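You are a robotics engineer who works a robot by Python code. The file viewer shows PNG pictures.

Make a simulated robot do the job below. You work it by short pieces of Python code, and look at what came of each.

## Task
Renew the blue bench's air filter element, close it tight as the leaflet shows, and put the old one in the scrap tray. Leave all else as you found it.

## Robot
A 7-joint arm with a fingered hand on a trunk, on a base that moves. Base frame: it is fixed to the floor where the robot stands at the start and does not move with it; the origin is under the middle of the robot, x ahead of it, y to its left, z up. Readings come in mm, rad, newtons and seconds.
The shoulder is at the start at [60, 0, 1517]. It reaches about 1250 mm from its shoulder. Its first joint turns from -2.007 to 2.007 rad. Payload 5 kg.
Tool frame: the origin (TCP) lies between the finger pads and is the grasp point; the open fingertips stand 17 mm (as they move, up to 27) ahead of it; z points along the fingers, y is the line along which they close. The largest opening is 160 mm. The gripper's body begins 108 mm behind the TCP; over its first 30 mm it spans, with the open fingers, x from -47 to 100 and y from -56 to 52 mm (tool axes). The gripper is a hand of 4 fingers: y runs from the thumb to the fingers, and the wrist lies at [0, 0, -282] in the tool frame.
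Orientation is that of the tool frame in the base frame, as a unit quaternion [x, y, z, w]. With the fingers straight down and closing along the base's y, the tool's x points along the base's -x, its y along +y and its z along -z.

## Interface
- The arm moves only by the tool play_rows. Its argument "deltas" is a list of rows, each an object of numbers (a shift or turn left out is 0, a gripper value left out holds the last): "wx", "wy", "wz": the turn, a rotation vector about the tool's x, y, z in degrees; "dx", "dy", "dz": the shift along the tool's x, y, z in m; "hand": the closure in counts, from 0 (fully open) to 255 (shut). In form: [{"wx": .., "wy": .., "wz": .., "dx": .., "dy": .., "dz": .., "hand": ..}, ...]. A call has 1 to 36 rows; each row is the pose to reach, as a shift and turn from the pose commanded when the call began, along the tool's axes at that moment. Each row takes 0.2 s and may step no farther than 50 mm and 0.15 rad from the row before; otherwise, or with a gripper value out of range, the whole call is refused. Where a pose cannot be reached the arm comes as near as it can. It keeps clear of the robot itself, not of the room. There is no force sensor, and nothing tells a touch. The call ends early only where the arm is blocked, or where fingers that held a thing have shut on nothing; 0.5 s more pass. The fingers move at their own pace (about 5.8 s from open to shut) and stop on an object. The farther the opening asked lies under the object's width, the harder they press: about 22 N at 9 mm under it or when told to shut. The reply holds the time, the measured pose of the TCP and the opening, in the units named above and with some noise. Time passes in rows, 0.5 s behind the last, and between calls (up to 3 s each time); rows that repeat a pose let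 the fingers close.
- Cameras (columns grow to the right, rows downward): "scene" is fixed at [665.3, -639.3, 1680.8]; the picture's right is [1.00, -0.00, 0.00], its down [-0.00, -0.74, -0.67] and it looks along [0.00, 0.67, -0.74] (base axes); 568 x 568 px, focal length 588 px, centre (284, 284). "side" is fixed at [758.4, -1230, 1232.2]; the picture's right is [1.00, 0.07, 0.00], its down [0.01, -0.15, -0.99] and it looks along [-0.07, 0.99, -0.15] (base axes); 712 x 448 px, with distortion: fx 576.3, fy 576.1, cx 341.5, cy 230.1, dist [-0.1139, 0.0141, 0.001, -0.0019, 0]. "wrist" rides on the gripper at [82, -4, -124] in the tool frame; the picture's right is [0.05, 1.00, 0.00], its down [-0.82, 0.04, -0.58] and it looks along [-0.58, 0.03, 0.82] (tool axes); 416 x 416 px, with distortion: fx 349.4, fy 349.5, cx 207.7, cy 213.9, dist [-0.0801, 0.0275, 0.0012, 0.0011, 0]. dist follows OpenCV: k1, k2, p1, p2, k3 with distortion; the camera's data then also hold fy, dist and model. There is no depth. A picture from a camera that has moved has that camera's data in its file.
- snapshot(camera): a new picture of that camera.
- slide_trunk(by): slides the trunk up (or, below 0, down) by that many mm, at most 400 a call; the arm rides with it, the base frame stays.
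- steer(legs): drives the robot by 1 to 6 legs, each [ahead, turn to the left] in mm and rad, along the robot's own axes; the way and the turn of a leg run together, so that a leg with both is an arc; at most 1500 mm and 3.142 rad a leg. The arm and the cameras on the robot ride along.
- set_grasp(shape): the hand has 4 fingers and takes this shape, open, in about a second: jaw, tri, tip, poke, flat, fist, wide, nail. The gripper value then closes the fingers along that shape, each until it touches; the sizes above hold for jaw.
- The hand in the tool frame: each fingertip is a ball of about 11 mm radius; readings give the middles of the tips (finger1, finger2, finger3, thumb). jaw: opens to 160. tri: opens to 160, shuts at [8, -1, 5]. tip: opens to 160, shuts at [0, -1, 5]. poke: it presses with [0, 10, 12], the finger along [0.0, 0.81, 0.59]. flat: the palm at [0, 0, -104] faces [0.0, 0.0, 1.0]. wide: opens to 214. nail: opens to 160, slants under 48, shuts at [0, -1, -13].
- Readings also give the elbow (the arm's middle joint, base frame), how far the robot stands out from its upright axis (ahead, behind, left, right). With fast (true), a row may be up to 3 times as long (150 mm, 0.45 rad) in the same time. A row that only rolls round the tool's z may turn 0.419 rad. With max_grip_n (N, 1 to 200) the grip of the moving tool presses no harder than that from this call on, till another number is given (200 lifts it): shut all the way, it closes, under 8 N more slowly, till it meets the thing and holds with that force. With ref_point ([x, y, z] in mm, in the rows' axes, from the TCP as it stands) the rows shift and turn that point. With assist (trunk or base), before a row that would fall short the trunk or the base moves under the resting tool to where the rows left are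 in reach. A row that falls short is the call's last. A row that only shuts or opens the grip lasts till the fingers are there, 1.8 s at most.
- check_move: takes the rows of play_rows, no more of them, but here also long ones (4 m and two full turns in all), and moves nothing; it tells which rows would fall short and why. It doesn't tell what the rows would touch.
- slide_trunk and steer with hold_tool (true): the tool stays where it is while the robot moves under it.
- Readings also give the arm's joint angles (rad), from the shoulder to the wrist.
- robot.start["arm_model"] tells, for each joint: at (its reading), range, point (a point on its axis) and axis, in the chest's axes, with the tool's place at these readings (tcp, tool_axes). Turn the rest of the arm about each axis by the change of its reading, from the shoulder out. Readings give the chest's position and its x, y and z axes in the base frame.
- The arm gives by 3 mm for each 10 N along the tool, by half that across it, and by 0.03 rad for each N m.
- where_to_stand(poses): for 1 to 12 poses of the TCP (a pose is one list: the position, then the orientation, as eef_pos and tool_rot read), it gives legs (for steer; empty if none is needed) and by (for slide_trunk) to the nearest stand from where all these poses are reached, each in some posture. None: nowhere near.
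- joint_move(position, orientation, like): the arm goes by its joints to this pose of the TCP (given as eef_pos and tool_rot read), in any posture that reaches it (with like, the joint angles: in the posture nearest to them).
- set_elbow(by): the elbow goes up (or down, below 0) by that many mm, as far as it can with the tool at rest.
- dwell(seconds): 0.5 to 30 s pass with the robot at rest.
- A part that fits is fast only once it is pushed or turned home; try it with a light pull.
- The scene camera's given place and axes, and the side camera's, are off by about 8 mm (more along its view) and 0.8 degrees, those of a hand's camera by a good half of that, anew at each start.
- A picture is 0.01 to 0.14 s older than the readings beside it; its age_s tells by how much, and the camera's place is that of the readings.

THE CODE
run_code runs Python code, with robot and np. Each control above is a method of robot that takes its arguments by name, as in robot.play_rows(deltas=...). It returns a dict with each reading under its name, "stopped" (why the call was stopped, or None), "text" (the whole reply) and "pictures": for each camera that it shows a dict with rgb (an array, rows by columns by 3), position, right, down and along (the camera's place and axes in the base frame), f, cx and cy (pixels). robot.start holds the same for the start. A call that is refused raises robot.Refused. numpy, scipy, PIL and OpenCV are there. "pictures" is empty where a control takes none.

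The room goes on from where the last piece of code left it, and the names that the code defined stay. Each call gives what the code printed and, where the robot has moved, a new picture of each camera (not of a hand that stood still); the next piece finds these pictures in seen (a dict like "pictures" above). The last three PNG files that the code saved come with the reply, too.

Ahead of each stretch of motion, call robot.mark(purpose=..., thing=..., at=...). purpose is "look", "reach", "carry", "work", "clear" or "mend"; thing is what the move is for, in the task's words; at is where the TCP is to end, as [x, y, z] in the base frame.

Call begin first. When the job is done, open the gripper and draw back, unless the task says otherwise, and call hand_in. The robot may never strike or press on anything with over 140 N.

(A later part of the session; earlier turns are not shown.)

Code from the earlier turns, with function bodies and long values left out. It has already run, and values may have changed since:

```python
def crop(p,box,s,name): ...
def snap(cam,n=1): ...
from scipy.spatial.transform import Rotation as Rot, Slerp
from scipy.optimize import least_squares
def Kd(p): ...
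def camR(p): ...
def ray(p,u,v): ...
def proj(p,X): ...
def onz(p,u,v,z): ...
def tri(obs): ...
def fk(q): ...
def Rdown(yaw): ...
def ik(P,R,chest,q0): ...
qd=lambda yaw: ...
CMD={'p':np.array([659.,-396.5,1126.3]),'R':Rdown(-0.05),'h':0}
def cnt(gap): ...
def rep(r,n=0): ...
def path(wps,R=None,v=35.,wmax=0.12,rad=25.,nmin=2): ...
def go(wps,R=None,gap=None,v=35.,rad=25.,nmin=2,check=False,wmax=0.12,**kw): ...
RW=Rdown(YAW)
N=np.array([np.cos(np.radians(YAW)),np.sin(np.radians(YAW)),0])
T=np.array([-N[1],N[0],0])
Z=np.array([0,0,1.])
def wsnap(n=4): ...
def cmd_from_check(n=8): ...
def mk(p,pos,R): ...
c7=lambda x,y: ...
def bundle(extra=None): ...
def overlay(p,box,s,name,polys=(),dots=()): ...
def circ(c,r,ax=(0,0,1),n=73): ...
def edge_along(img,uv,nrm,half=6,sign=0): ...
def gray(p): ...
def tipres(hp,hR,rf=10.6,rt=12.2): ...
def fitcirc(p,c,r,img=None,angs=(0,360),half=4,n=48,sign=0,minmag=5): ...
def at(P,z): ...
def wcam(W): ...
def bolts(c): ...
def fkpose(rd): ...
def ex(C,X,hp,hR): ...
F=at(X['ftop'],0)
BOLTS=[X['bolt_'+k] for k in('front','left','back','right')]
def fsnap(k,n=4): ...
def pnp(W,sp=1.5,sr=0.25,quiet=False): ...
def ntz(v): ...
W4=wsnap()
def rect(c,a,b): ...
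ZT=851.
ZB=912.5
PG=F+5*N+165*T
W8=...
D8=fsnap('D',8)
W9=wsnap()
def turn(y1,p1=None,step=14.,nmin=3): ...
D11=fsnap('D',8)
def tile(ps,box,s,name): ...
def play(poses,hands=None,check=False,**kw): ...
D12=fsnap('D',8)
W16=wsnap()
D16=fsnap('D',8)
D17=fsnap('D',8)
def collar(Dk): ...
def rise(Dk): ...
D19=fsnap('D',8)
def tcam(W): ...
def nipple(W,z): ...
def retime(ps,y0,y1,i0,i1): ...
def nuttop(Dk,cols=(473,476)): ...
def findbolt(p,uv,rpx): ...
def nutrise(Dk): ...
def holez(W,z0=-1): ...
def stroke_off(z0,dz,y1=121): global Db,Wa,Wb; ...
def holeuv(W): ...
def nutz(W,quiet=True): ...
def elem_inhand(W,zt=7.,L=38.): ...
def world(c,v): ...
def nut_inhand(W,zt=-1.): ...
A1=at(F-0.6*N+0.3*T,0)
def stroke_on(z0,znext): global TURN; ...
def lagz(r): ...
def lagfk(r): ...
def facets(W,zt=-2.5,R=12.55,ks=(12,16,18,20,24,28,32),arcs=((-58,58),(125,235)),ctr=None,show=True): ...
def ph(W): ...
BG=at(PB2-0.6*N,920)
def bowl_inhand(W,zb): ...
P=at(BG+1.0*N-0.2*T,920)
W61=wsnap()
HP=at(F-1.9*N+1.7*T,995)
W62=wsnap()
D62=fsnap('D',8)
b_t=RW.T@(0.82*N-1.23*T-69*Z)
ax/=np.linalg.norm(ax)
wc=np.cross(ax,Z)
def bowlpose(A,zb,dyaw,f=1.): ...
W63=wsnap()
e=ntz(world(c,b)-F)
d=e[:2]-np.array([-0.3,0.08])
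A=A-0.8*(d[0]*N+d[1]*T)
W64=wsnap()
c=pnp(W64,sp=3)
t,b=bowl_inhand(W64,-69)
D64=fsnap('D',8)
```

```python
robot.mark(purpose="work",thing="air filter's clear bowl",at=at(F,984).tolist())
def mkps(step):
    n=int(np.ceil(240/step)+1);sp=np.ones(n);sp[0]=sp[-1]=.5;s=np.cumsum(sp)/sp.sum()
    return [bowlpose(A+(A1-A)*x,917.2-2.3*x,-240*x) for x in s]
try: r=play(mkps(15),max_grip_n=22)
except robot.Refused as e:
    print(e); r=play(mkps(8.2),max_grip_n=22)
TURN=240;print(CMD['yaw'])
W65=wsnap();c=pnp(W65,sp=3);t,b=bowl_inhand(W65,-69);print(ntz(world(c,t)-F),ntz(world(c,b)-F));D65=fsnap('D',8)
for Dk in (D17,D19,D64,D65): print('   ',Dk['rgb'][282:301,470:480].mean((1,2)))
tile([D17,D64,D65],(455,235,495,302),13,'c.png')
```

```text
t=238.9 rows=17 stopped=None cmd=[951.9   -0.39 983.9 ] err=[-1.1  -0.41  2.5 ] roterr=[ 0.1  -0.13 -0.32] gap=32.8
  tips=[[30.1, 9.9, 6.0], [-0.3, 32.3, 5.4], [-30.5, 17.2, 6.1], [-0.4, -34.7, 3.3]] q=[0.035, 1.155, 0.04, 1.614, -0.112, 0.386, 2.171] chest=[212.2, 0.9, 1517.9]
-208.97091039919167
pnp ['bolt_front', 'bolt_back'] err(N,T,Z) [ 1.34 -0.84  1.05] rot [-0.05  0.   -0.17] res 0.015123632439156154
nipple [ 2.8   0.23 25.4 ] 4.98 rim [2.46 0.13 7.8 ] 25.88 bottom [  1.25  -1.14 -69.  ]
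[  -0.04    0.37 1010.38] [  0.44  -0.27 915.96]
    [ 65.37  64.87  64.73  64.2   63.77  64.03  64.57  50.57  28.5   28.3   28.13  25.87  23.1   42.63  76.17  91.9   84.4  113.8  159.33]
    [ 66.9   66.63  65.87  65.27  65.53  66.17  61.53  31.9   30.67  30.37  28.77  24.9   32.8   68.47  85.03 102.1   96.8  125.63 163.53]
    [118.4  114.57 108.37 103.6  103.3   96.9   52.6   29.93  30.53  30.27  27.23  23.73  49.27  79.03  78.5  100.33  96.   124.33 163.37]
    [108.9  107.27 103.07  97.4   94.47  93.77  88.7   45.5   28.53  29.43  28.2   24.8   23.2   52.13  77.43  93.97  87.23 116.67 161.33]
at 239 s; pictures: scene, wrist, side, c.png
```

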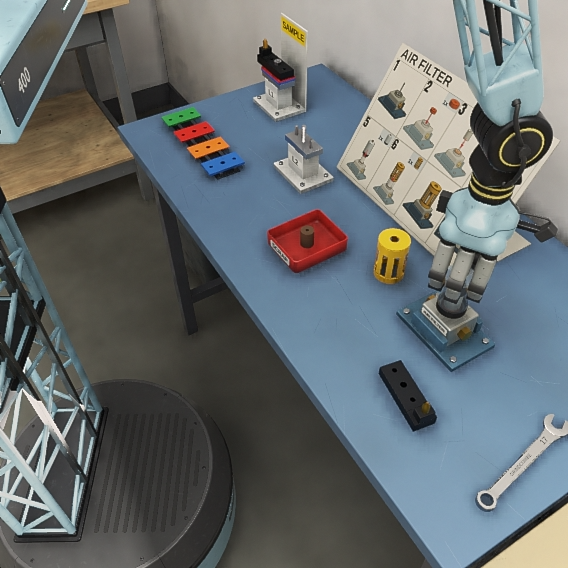

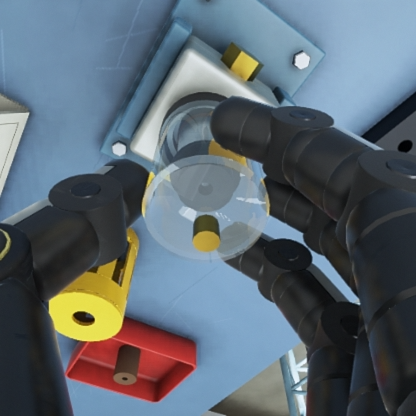

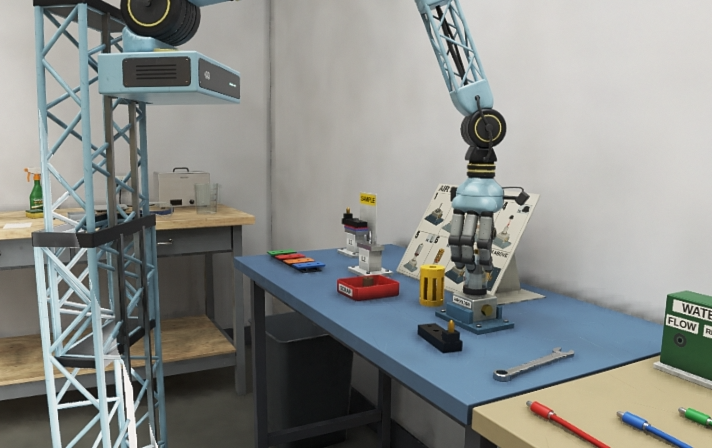

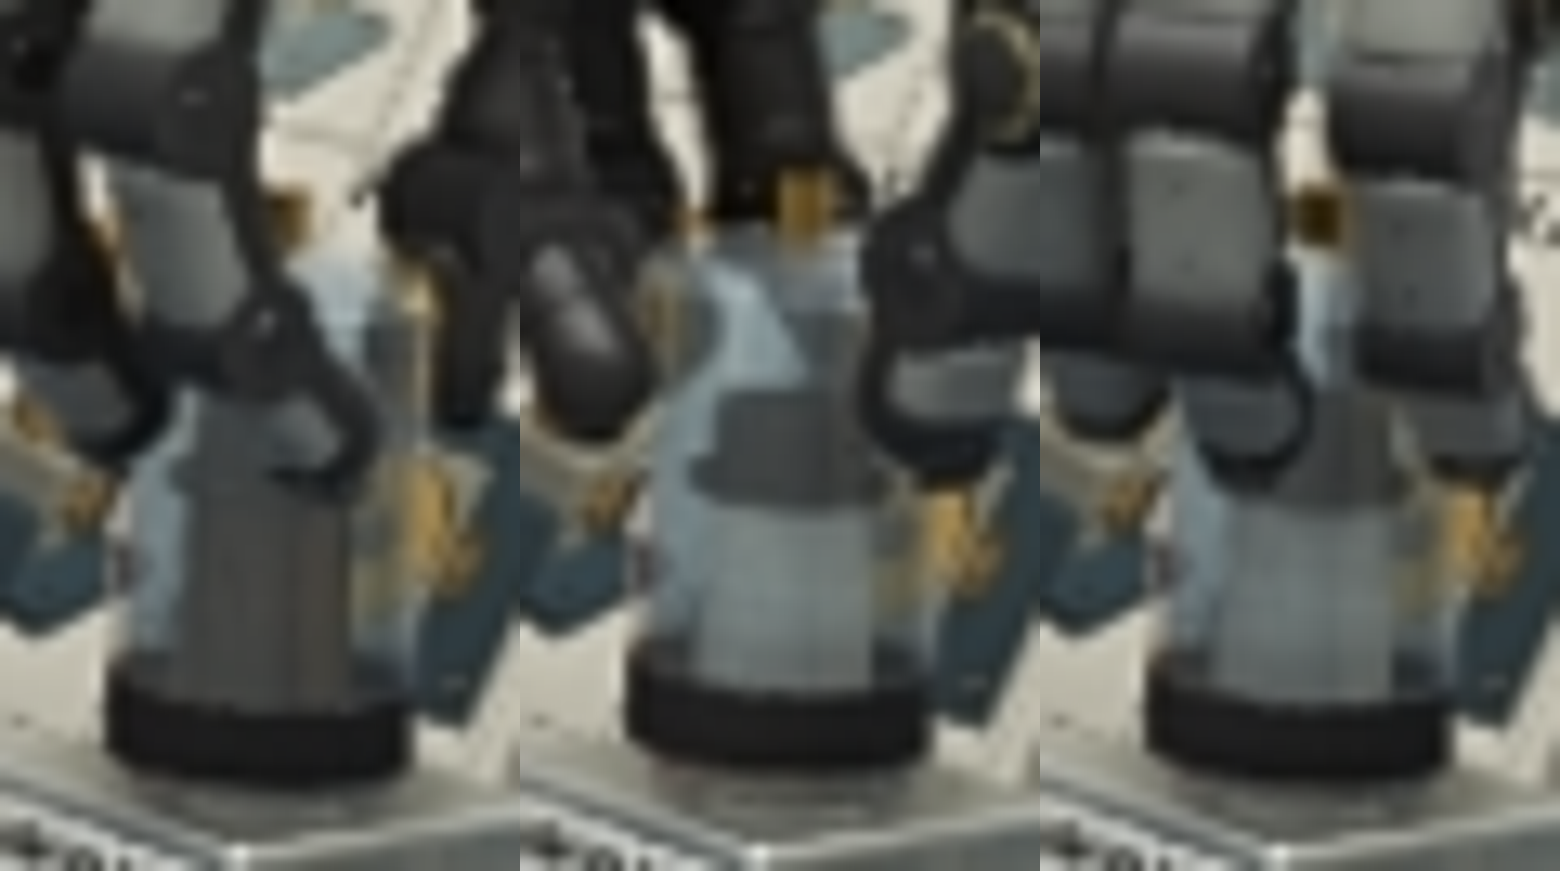

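```python
P=at(A1,985.5)
r=play([(at(CMD['p'],985.5),CMD['R'])]*2,[255,cnt(66)]);assert r['finger_gap']>58
ps=[(P,Rdown(-203))];CMD_y=CMD['yaw'];CMD['yaw']=-203;sv=CMD['p'];CMD['p']=P;ps+=turn(121,P,step=22);CMD['p']=sv;CMD['yaw']=CMD_y
r=play(ps);CMD['yaw']=121.
r=play([(P,CMD['R'])],[255],max_grip_n=22)
W66=wsnap(2);bowl_inhand(W66,-69)
r=play(turn(-209,at(P,982.2),step=18));TURN+=330;print('>>',TURN,lagz(r),lagfk(r))
W67=wsnap();c=pnp(W67,sp=3);t,b=bowl_inhand(W67,-69);print(ntz(world(c,t)-F),ntz(world(c,b)-F));D67=fsnap('D',8)
for Dk in (D8,D12,D65,D67): print('   ',Dk['rgb'][282:301,470:480].mean((1,2)))
tile([D8,D65,D67],(455,235,495,302),13,'c.png')
```

```text
t=240.8 rows=2 stopped=None cmd=[951.9   -0.39 985.5 ] err=[ 0.1  -0.71 -0.1 ] roterr=[ 0.22 -0.15 -0.07] gap=70.8
  tips=[[29.9, 43.4, 5.8], [0.4, 48.2, 5.5], [-30.0, 44.0, 6.6], [0.5, -48.8, 3.1]] q=[0.035, 1.155, 0.04, 1.613, -0.112, 0.387, 2.166] chest=[212.7, 0.5, 1517.9]
t=244.9 rows=17 stopped=None cmd=[950.82   0.59 985.5 ] err=[-0.22 -0.69  1.  ] roterr=[-0.11 -0.2   0.33] gap=66.6
  tips=[[29.9, 43.4, 5.8], [0.1, 44.6, 6.1], [-30.0, 44.0, 6.6], [0.4, -45.8, 3.6]] q=[0.628, 1.449, 0.899, 1.632, -1.468, 0.897, -2.758] chest=[212.6, 0.9, 1517.6]
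t=248.2 rows=1 stopped=None cmd=[950.82   0.59 985.5 ] err=[-0.72 -0.99  0.5 ] roterr=[-0.11 -0.2   0.18] gap=34.3
  tips=[[29.2, 15.1, 6.0], [-0.1, 32.7, 5.6], [-30.0, 12.9, 6.7], [0.4, -34.8, 3.2]] q=[0.628, 1.449, 0.899, 1.63, -1.466, 0.897, -2.756] chest=[211.6, 0.5, 1517.1]
nipple [ 0.68 -0.05 25.4 ] 5.02 rim [ 0.73 -0.06  7.8 ] 26.04 bottom [  0.04  -0.46 -69.  ]
t=252.7 rows=20 stopped=None cmd=[950.82   0.59 982.2 ] err=[-0.42 -1.69  0.7 ] roterr=[-0.11  0.03 -0.07] gap=33.6
  tips=[[30.4, 15.6, 5.6], [-0.1, 32.7, 5.6], [-30.3, 12.4, 6.6], [-0.8, -35.1, 4.0]] q=[0.218, 1.182, 0.288, 1.627, -0.67, 0.438, 2.597] chest=[212.8, 0.5, 1516.1]
>> 570 -0.07301839182249344 -0.14997276255257497
pnp ['bolt_front', 'bolt_back'] err(N,T,Z) [ 0.14 -0.88  0.15] rot [ 0.   -0.01  0.07] res 0.00674096259463397
nipple [ 0.86 -0.11 25.4 ] 4.95 rim [0.77 0.18 7.8 ] 26.04 bottom [ -0.19  -0.62 -69.  ]
[  -0.81    0.22 1007.75] [  0.19  -0.43 913.35]
    [ 68.87  68.57  68.2   67.63  67.03  66.13  66.    66.1   65.3   42.07  28.4   28.33  27.77  25.37  27.43  76.17  93.77 124.23 165.3 ]
    [ 65.87  65.87  65.63  65.37  64.73  64.17  64.23  64.63  58.6   31.5   27.2   27.13  26.73  24.07  31.73  79.23  81.9  111.27 159.4 ]
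    [108.9  107.27 103.07  97.4   94.47  93.77  88.7   45.5   28.53  29.43  28.2   24.8   23.2   52.13  77.43  93.97  87.23 116.67 161.33]
    [115.93 112.97 110.93 106.3   98.97  94.9   93.07  91.7   56.4   26.4   26.83  26.47  25.8   23.47  42.3   84.93  85.   114.87 160.4 ]
at 253 s; pictures: scene, wrist, side, c.png
```

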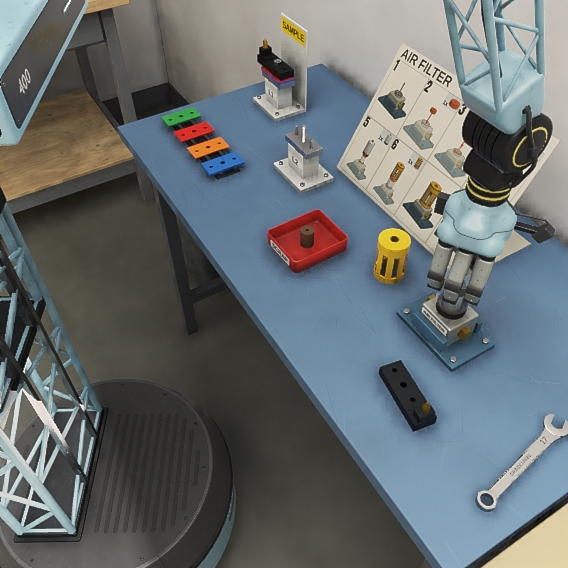

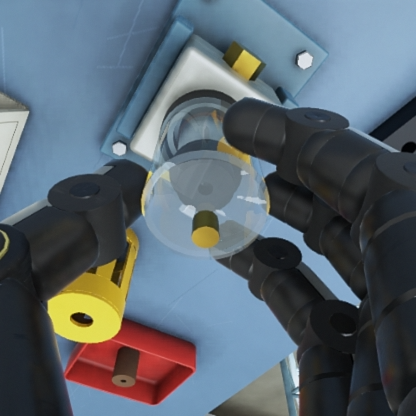

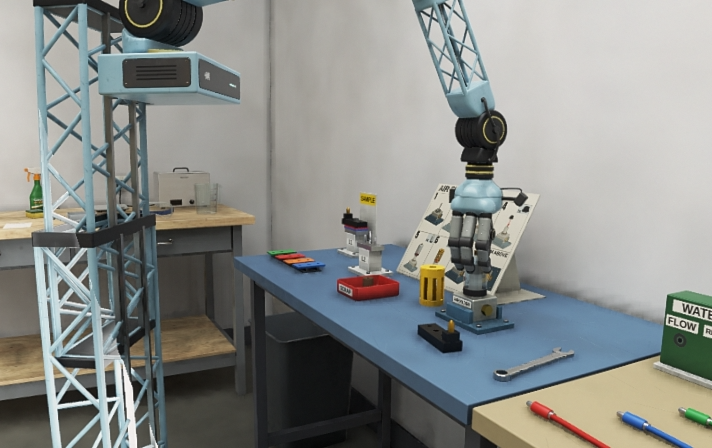

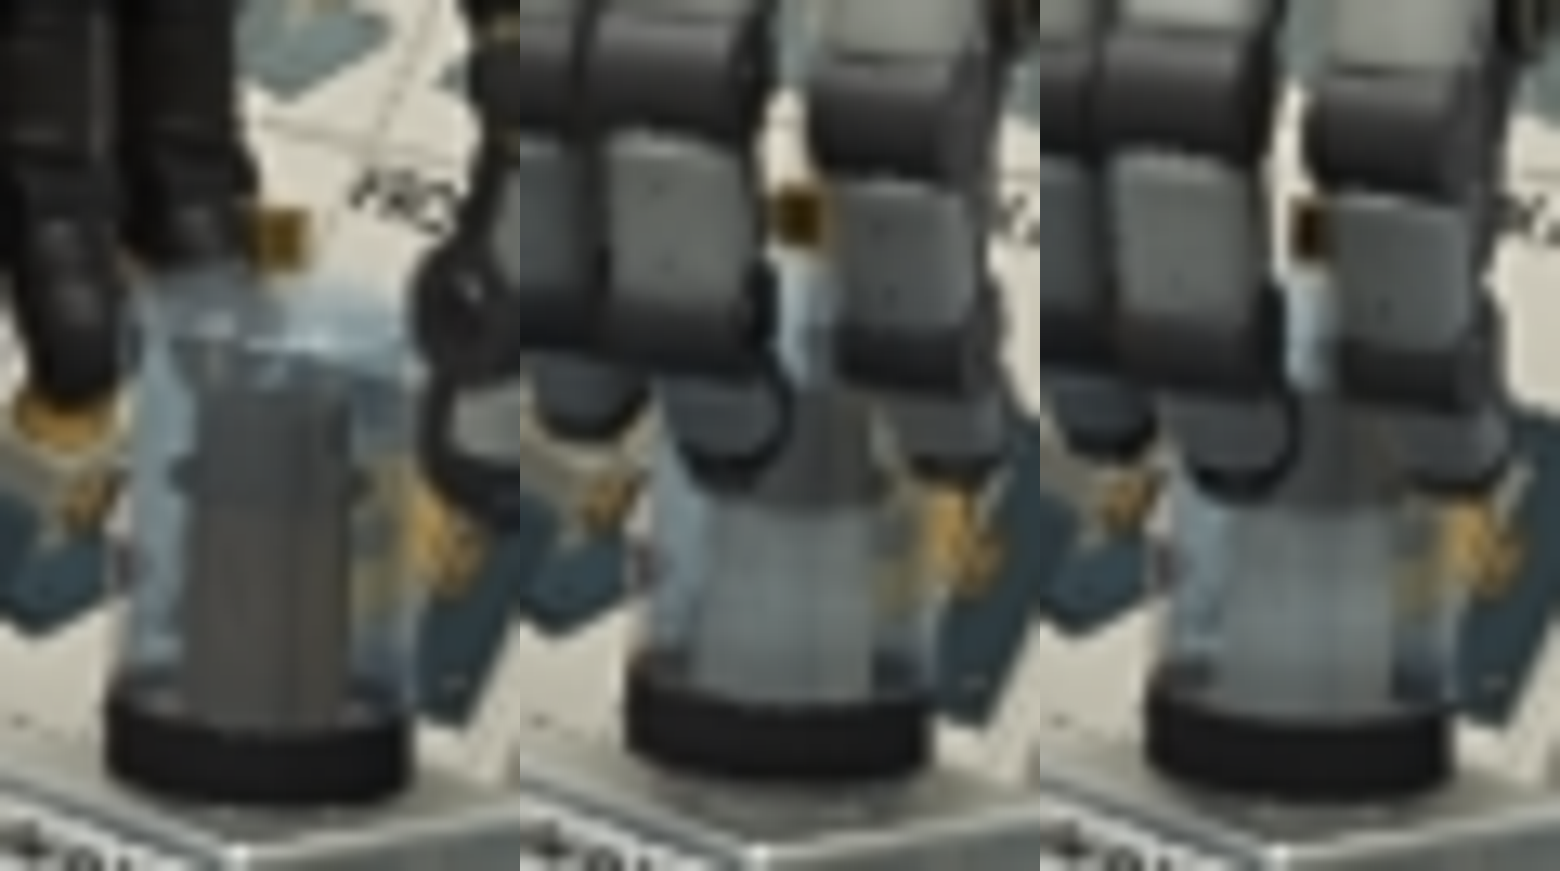

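```python
P=at(A1,982.5)
r=play([(P,CMD['R'])]*2,[255,cnt(66)]);assert r['finger_gap']>58
r=play(turn(121,P,step=22))
r=play([(P,CMD['R'])],[255],max_grip_n=22)
Ws=[wsnap(4)]
r=play(turn(-29,at(P,981),step=16));TURN+=150;Ws.append(wsnap(6));print('>>',TURN,round(lagz(r),2),round(lagfk(r),2))
for k in range(4):
    if lagz(r)>0.7: break
    r=play(turn(CMD['yaw']-20,at(P,980.8),step=8));TURN+=20;Ws.append(wsnap(6));print('>>',TURN,round(lagz(r),2),round(lagfk(r),2))
    Dk=fsnap('D',8);print('   ',Dk['rgb'][286:301,470:480].mean((1,2)))
D68=fsnap('D',8)
for Dk in (D8,D11,D67,D68): print('   ',Dk['rgb'][286:301,470:480].mean((1,2)))
tile([D8,D67,D68],(455,235,495,302),13,'c.png');tile(Ws[-3:],(140,80,280,265),4,'b.png')
```

```text
t=254.6 rows=2 stopped=None cmd=[950.82   0.59 982.5 ] err=[-0.32 -0.49  2.1 ] roterr=[-0.11  0.03 -0.07] gap=70.4
  tips=[[30.6, 43.1, 6.1], [0.0, 47.2, 6.1], [-29.9, 43.2, 7.3], [-0.2, -49.0, 3.8]] q=[0.22, 1.178, 0.288, 1.627, -0.668, 0.438, 2.597] chest=[212.8, 0.5, 1516.1]
t=258.7 rows=16 stopped=None cmd=[950.82   0.59 982.5 ] err=[ 0.18 -1.39  0.7 ] roterr=[0.01 0.26 0.28] gap=66.6
  tips=[[30.6, 43.1, 6.1], [-0.2, 43.5, 5.8], [-29.9, 43.2, 7.3], [0.1, -46.1, 4.3]] q=[0.635, 1.466, 0.913, 1.621, -1.475, 0.913, -2.766] chest=[211.8, 0.3, 1519.0]
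t=261.6 rows=1 stopped=None cmd=[950.82   0.59 982.5 ] err=[ 0.48 -0.59  0.1 ] roterr=[ 0.11  0.2  -0.18] gap=34.0
  tips=[[30.3, 13.1, 6.0], [0.0, 34.0, 5.7], [-30.3, 16.7, 6.1], [-0.9, -35.0, 4.0]] q=[0.635, 1.466, 0.911, 1.62, -1.473, 0.913, -2.761] chest=[211.9, 0.6, 1518.9]
t=264.2 rows=11 stopped=None cmd=[950.82   0.59 981.  ] err=[-1.42  0.91  0.1 ] roterr=[-0.05  0.25  0.4 ] gap=33.6
  tips=[[29.4, 12.1, 5.3], [0.0, 34.0, 5.7], [-30.6, 15.8, 6.0], [-0.9, -35.0, 4.0]] q=[0.553, 1.377, 0.773, 1.623, -1.344, 0.78, -0.176] chest=[212.2, 1.3, 1518.1]
>> 720 0.4 0.2
t=265.4 rows=4 stopped=None cmd=[950.82   0.59 980.8 ] err=[-2.42 -0.09 -0.6 ] roterr=[-0.15 -0.06  1.46] gap=32.7
  tips=[[29.4, 8.5, 4.1], [0.0, 34.0, 5.7], [-29.9, 17.8, 5.8], [0.6, -33.5, 3.6]] q=[0.538, 1.361, 0.749, 1.628, -1.328, 0.757, 0.155] chest=[212.1, 0.3, 1517.3]
>> 740 1.46 1.35
    [111.03 106.07 102.33 101.2   90.73  39.87  26.5   27.43  27.17  25.13  26.67  70.6   86.6  115.53 161.47]
    [ 67.03  66.13  66.    66.1   65.3   42.07  28.4   28.33  27.77  25.37  27.43  76.17  93.77 124.23 165.3 ]
    [ 65.7   65.13  64.87  65.33  61.43  35.2   27.87  27.73  27.27  24.5   30.1   80.13  89.8  117.17 159.3 ]
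    [ 98.97  94.9   93.07  91.7   56.4   26.4   26.83  26.47  25.8   23.47  42.3   84.93  85.   114.87 160.4 ]
    [111.07 105.97 102.37 101.4   90.93  39.8   26.4   27.43  27.2   24.9   26.6   70.53  86.47 115.57 161.23]
at 265 s; pictures: scene, wrist, side, c.png, b.png
```

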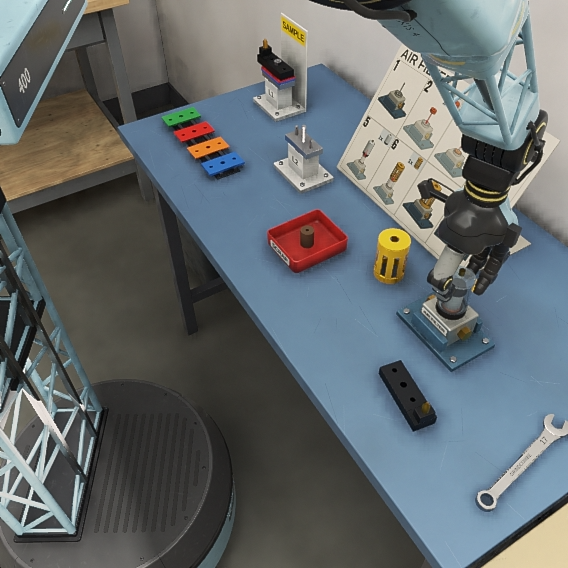

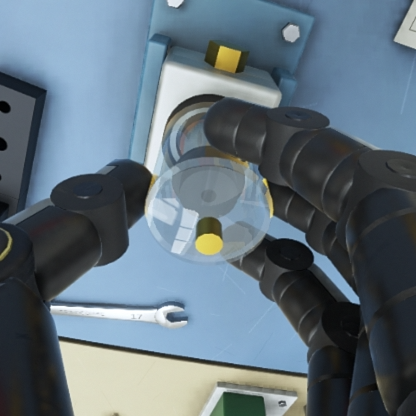

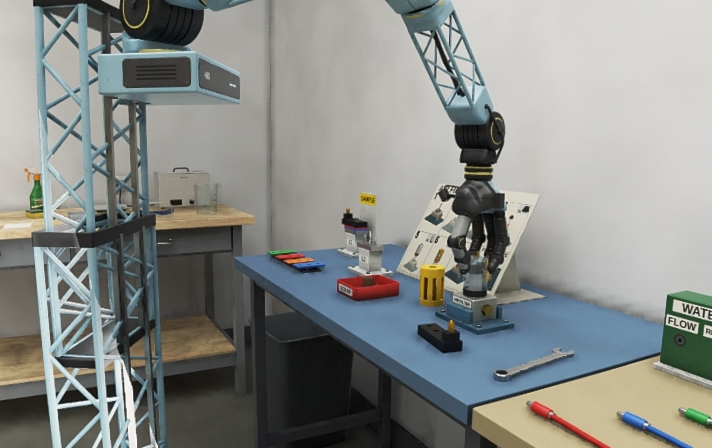

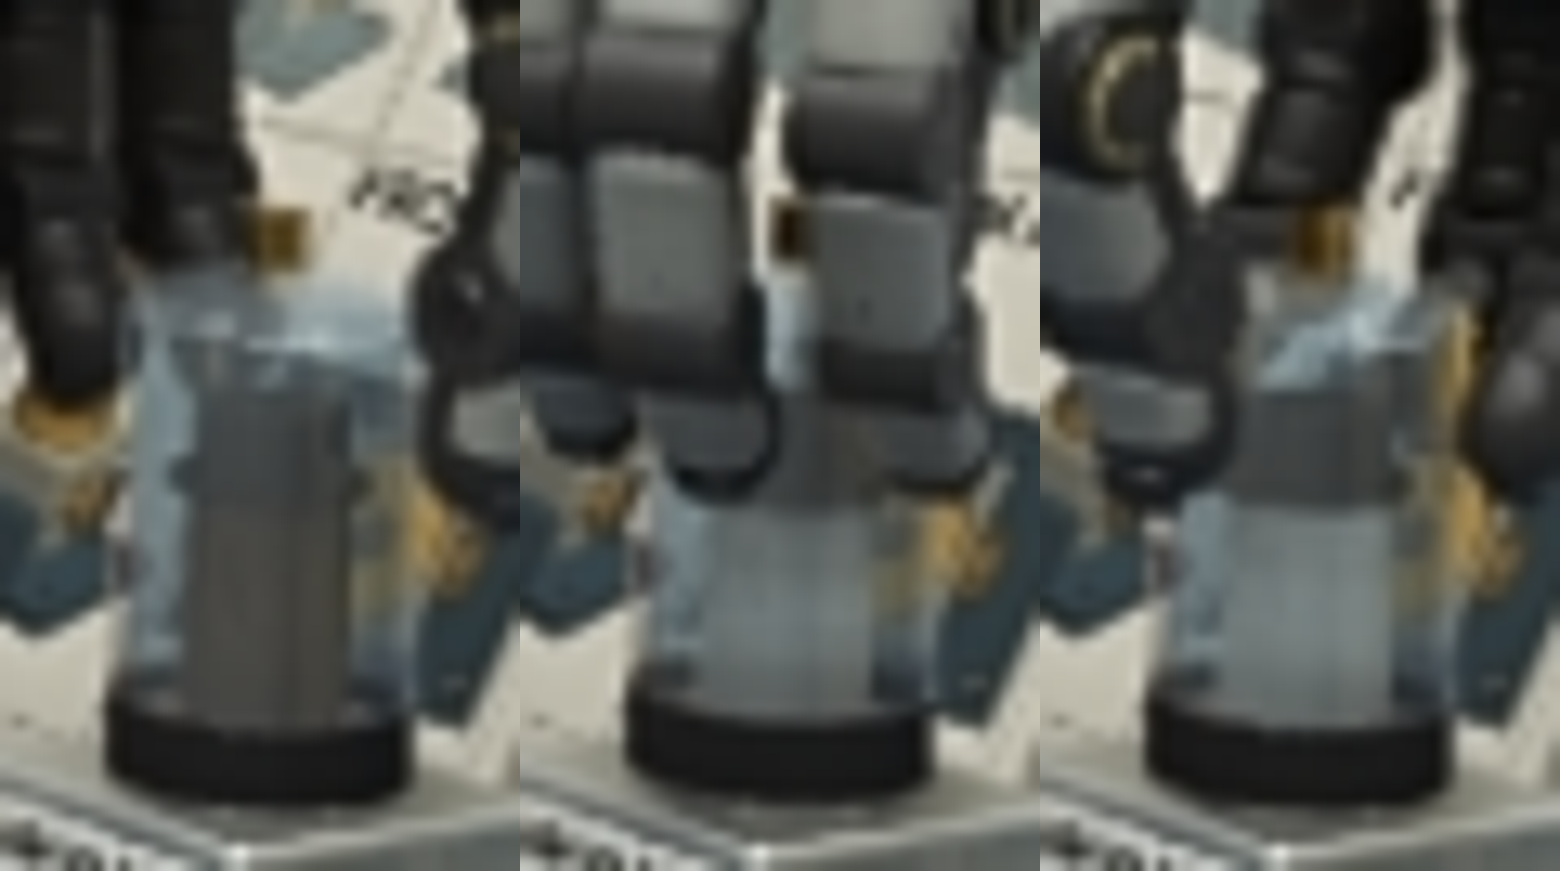

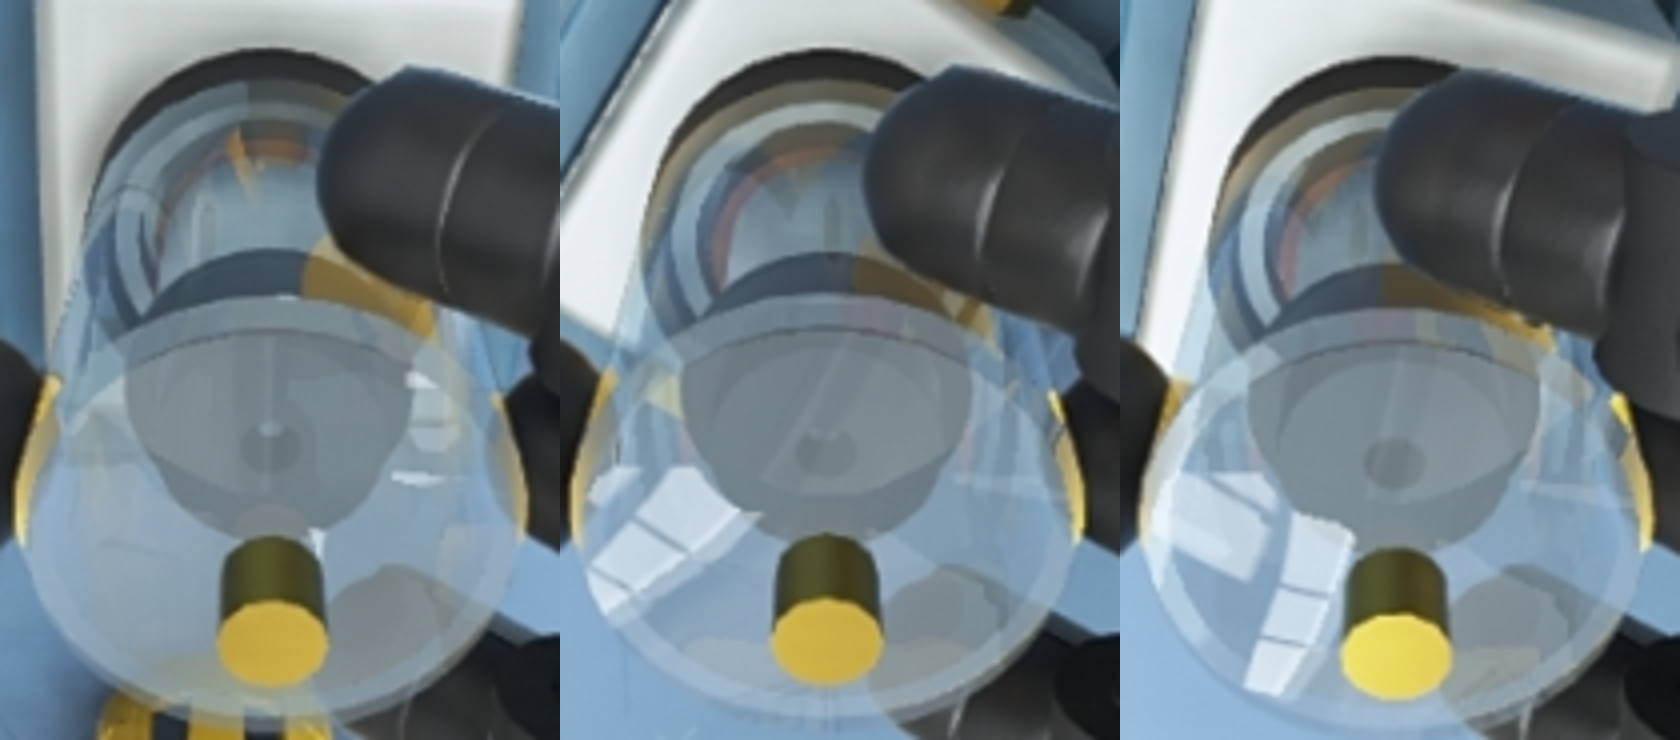

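```python
def nph(W,ks=(12,16,20,24)):
    nn,_=nipple(W,25.4);o=facets(W,zt=25.4,R=5,ks=ks,arcs=((0,120),(120,240),(240,360)),ctr=nn[0]*N+nn[1]*T+25.4*Z,show=False)
    y=np.degrees(np.arctan2(-W['cR'][1,0],-W['cR'][0,0]))
    return {k:(round(abs(v),3),round(float((np.degrees(np.angle(v))/k+y)%(360/k)),1)) for k,v in o.items()}
r=play(turn(CMD['yaw']-8,at(P,980.8),step=4));TURN+=8;Ws.append(wsnap(6));print('>>',TURN,round(lagz(r),2),round(lagfk(r),2))
for W in [W8,W9]+Ws: print(nph(W))
```

```text
t=266.4 rows=3 stopped=None cmd=[950.82   0.59 980.8 ] err=[-3.32  0.51 -1.2 ] roterr=[-0.21 -0.15  1.56] gap=32.2
  tips=[[29.7, 5.4, 3.7], [0.0, 34.0, 5.7], [-29.5, 19.4, 6.7], [0.6, -33.5, 3.6]] q=[0.524, 1.349, 0.728, 1.632, -1.314, 0.738, 0.297] chest=[212.2, 0.4, 1517.3]
>> 748 1.56 1.33
{12: (0.041, 0.4), 16: (0.019, 19.2), 20: (0.01, 11.4), 24: (0.009, 4.5)}
{12: (0.045, 0.9), 16: (0.027, 7.4), 20: (0.022, 13.9), 24: (0.008, 2.6)}
{12: (0.03, 2.3), 16: (0.025, 8.0), 20: (0.018, 8.0), 24: (0.016, 10.4)}
{12: (0.04, 1.8), 16: (0.025, 7.7), 20: (0.005, 12.3), 24: (0.02, 5.8)}
{12: (0.051, 1.2), 16: (0.005, 19.2), 20: (0.005, 0.4), 24: (0.014, 1.0)}
{12: (0.071, 0.6), 16: (0.02, 11.3), 20: (0.022, 12.4), 24: (0.021, 0.1)}
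at 266 s; pictures: scene, wrist, side
```

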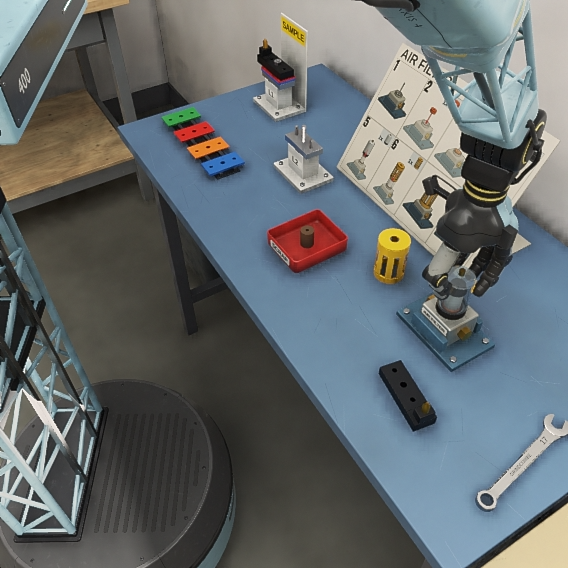

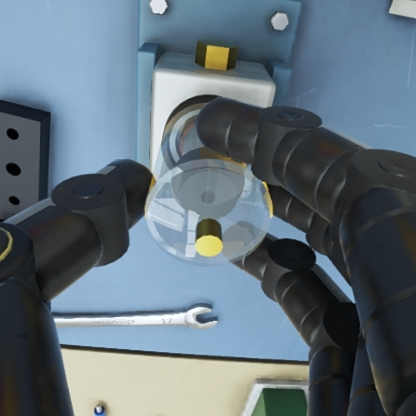

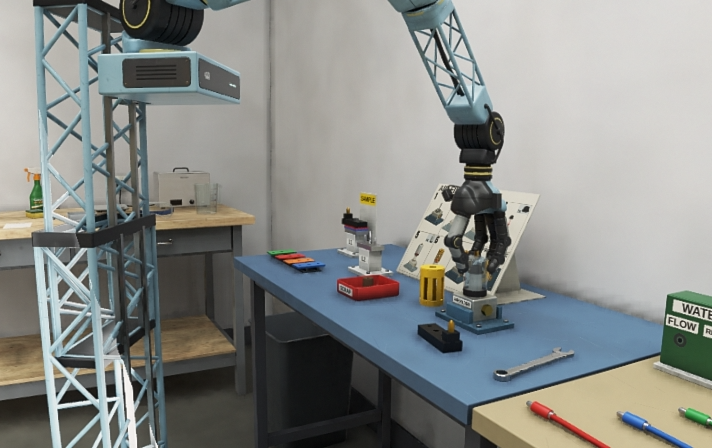

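```python
robot.mark(purpose="clear",thing="air filter's clear bowl",at=CMD['p'].tolist())
r=play([(CMD['p'],CMD['R'])],[cnt(82)]);assert r['finger_gap']>62
W69=wsnap(4);print(nph(W69))
GG=at(PG,932.3)
robot.mark(purpose="reach",thing="air filter's yellow guard",at=GG.tolist())
ps=path([at(CMD['p'],1052),at(GG,1045),GG],None,v=28,rad=[22,55]);n=len(ps)
ps=retime(ps,CMD['yaw'],31,0,n-3)
print(n,play(ps,check=True)['text'][:50])
r=play(ps)
W70=wsnap();D70=fsnap('D',8)
def guard_inhand(W,zt=8.):
    c=tcam(W);top,rr,e,_=fitcirc(c,zt*Z,29.6,half=6);top,rr,e,_=fitcirc(c,top,rr,half=2.5);zb=zt-89.4
    E=fitcirc(c,at(top,zb),29.6,angs=(150,245),half=4,n=24)[3];Pz=np.array([onz(c,*e,zb) for e in E])
    s=least_squares(lambda x:np.linalg.norm(Pz[:,:2]-x,axis=1)-29.6,[0,0],loss='soft_l1',f_scale=.2);b=np.r_[s.x,zb]
    print('top',ntz(top),round(rr,2),'bottom',ntz(b));return top,b
guard_inhand(W4,7.8);guard_inhand(W70,8.1)
overlay(wcam(W70),(0,0,416,416),3,'a.png',[circ(at(PG,ZT+89.4),29.6),circ(at(PG,ZT),29.6)])
crop(D70,(400,210,530,340),8,'b.png')
```

```text
t=268.3 rows=1 stopped=None cmd=[950.82   0.59 980.8 ] err=[-0.62 -0.59  0.1 ] roterr=[-0.21 -0.15  0.03] gap=86.6
  tips=[[30.5, 51.7, 6.4], [-0.6, 56.8, 6.5], [-30.0, 50.8, 5.7], [0.2, -57.3, 4.1]] q=[0.524, 1.349, 0.728, 1.625, -1.306, 0.74, 0.314] chest=[212.5, 0.3, 1517.3]
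{12: (0.035, 2.1), 16: (0.003, 8.8), 20: (0.016, 10.6), 24: (0.012, 5.1)}
16 every row is in reach
fingertips at the last pose,
t=272.0 rows=16 stopped=None cmd=[870.79 144.65 932.3 ] err=[ 1.11 -0.15 -0.1 ] roterr=[ 0.14 -0.08 -0.04] gap=82.7
  tips=[[30.5, 51.7, 6.4], [0.3, 52.6, 6.2], [-30.1, 52.7, 6.2], [0.2, -54.1, 3.6]] q=[0.386, 1.459, 0.784, 1.737, -1.583, 0.778, -0.796] chest=[212.5, 0.5, 1517.3]
top [0.15 0.35 7.8 ] 29.6 bottom [  0.34   0.29 -81.6 ]
top [-1.79  0.38  8.1 ] 29.58 bottom [ -1.91   0.18 -81.3 ]
at 272 s; pictures: scene, wrist, side, a.png, b.png
```

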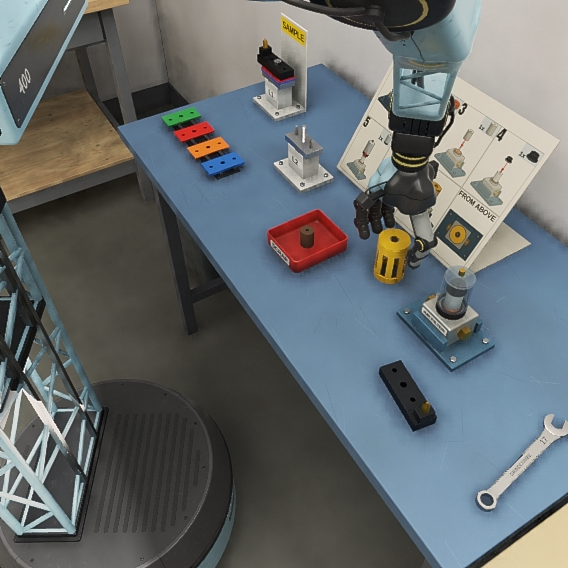

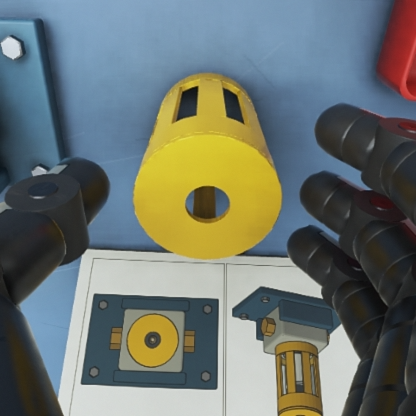

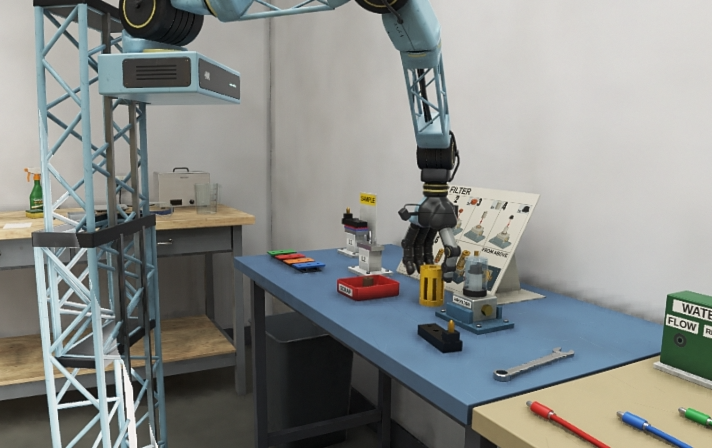

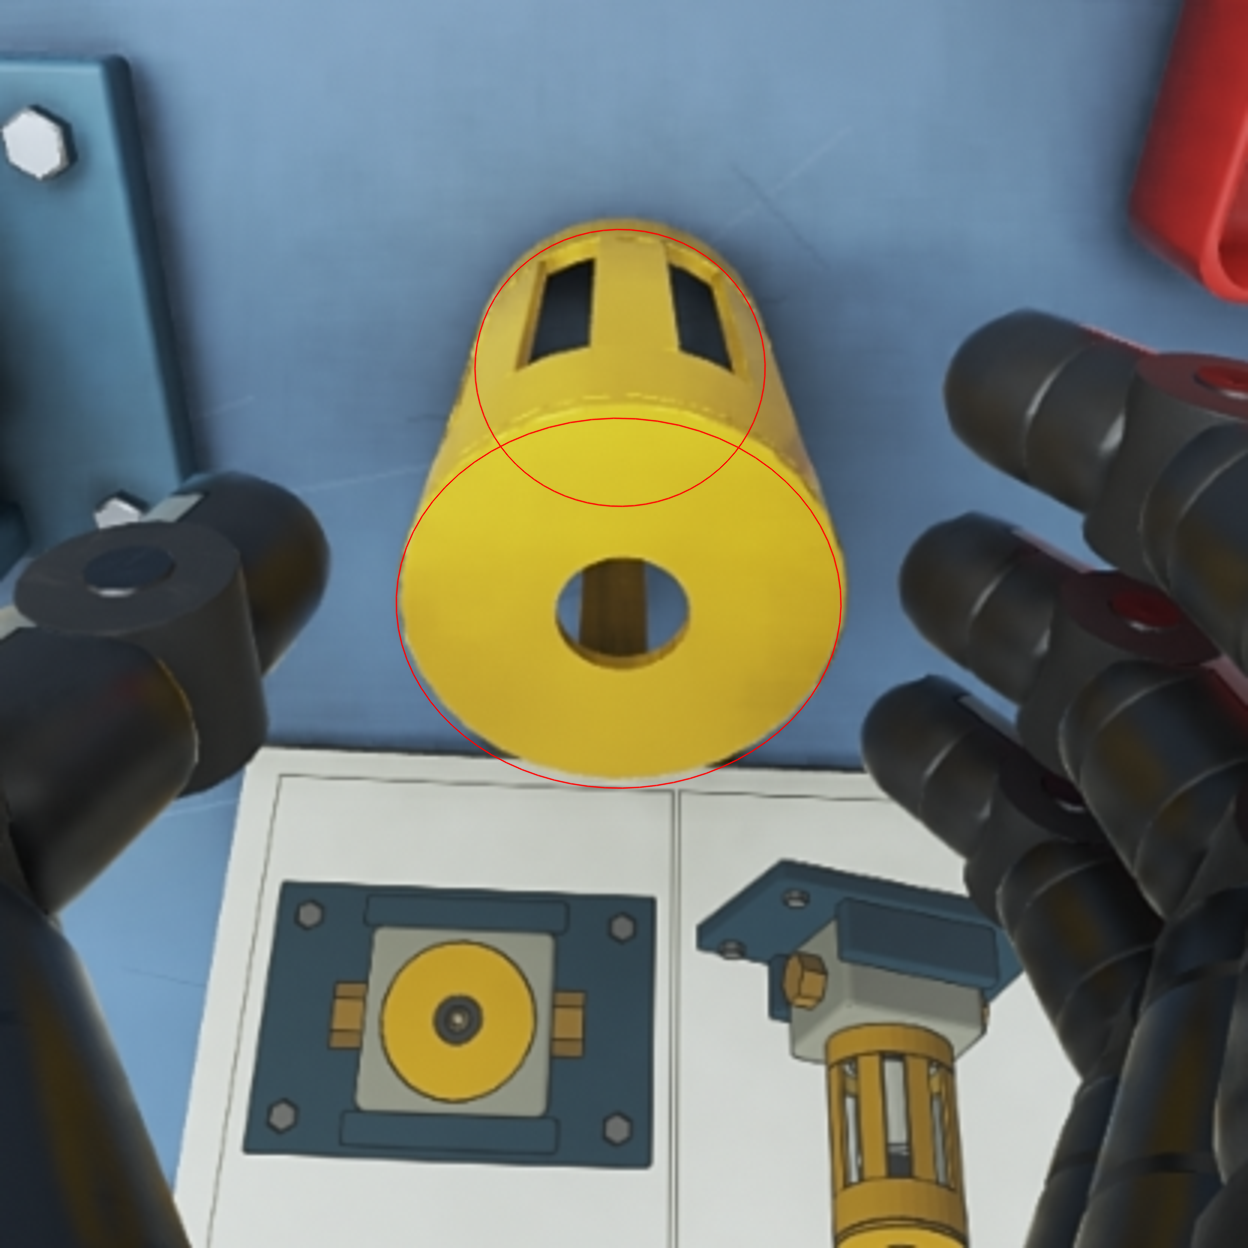

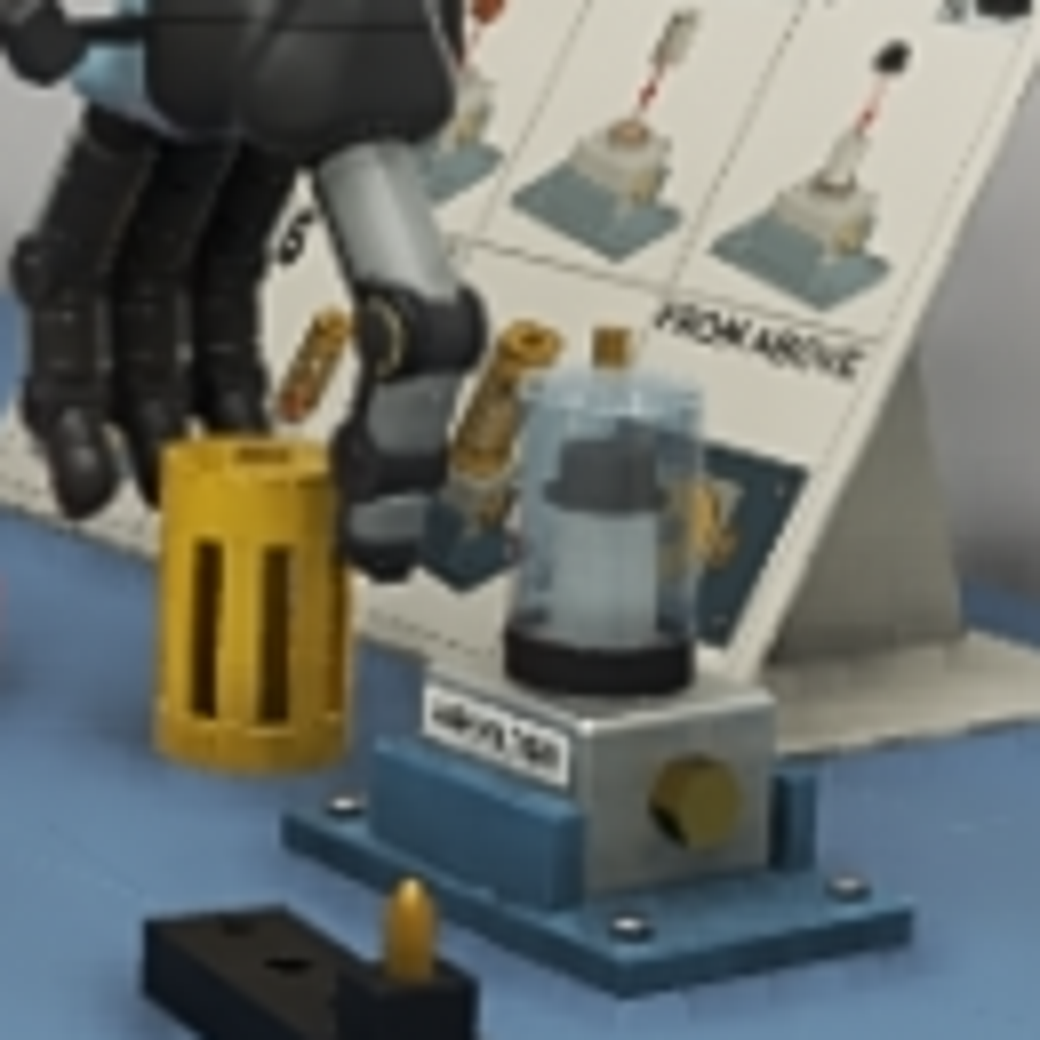

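```python
P=at(GG-1.7*N+0.2*T,932.3)
r=play([(P,RW)]*2,[cnt(78),255],max_grip_n=20)
W71=wsnap();t,b=guard_inhand(W71,8.1)
assert 38<r['finger_gap']<52
HP=at(F-1.0*N-at(b,0),1080)
robot.mark(purpose="carry",thing="air filter's yellow guard",at=HP.tolist())
r=go([at(P,1118),at(HP,1118),HP],RW,v=26,rad=[60,18])
W72=wsnap();c72=c=pnp(W72);D72=fsnap('D',8);t,b=guard_inhand(W72,8.1);print(ntz(world(c,t)-F),ntz(world(c,b)-F))
c4=pnp(W4);t4,b4=guard_inhand(W4,7.8);print('ref',ntz(world(c4,t4)-F),ntz(world(c4,b4)-F))
overlay(c,(0,0,416,416),3,'a.png',[circ(at(F,1088),29.6),circ(at(F,998.7),29.6)],BOLTS)
overlay(D72,(440,190,520,310),9,'b.png',[circ(at(F,998.7),29.6),circ(at(F,ZB),25.5)])
```

```text
t=275.3 rows=2 stopped=None cmd=[869.23 143.95 932.3 ] err=[-1.33  0.45  0.7 ] roterr=[ 0.14 -0.08 -0.04] gap=43.9
  tips=[[29.6, 21.4, 6.7], [-0.2, 37.0, 6.5], [-29.7, 22.2, 6.6], [0.4, -38.6, 4.2]] q=[0.387, 1.456, 0.782, 1.745, -1.587, 0.775, -0.789] chest=[212.6, 0.4, 1517.3]
top [ 0.59 -0.34  8.1 ] 29.56 bottom [  0.77  -1.03 -81.3 ]
t=279.5 rows=19 stopped=None cmd=[ 949.44    0.61 1080.  ] err=[-0.94  0.29 -0.5 ] roterr=[ 0.14 -0.08 -0.04] gap=43.2
  tips=[[29.6, 21.4, 6.7], [-0.2, 37.0, 6.5], [-29.4, 21.1, 6.0], [0.4, -38.6, 4.2]] q=[0.649, 1.285, 0.934, 1.716, -1.323, 0.918, -1.22] chest=[212.5, 0.3, 1516.9]
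pnp ['bolt_front', 'bolt_left', 'bolt_right'] err(N,T,Z) [ 0.04 -0.06 -0.15] rot [-0.04 -0.04  0.07] res 0.02642061618854541
top [ 0.45 -0.32  8.1 ] 29.51 bottom [  0.96  -1.26 -81.3 ]
[  -1.28    0.65 1087.95] [ -0.71  -0.34 998.55]
pnp ['bolt_front', 'bolt_left', 'bolt_right'] err(N,T,Z) [-0.13 -1.11  0.1 ] rot [-0.04  0.09  0.14] res 0.057196736834370654
top [0.15 0.35 7.8 ] 29.6 bottom [  0.34   0.29 -81.6 ]
ref [   0.03    0.44 1001.9 ] [  0.09   0.31 912.5 ]
at 280 s; pictures: scene, wrist, side, a.png, b.png
```

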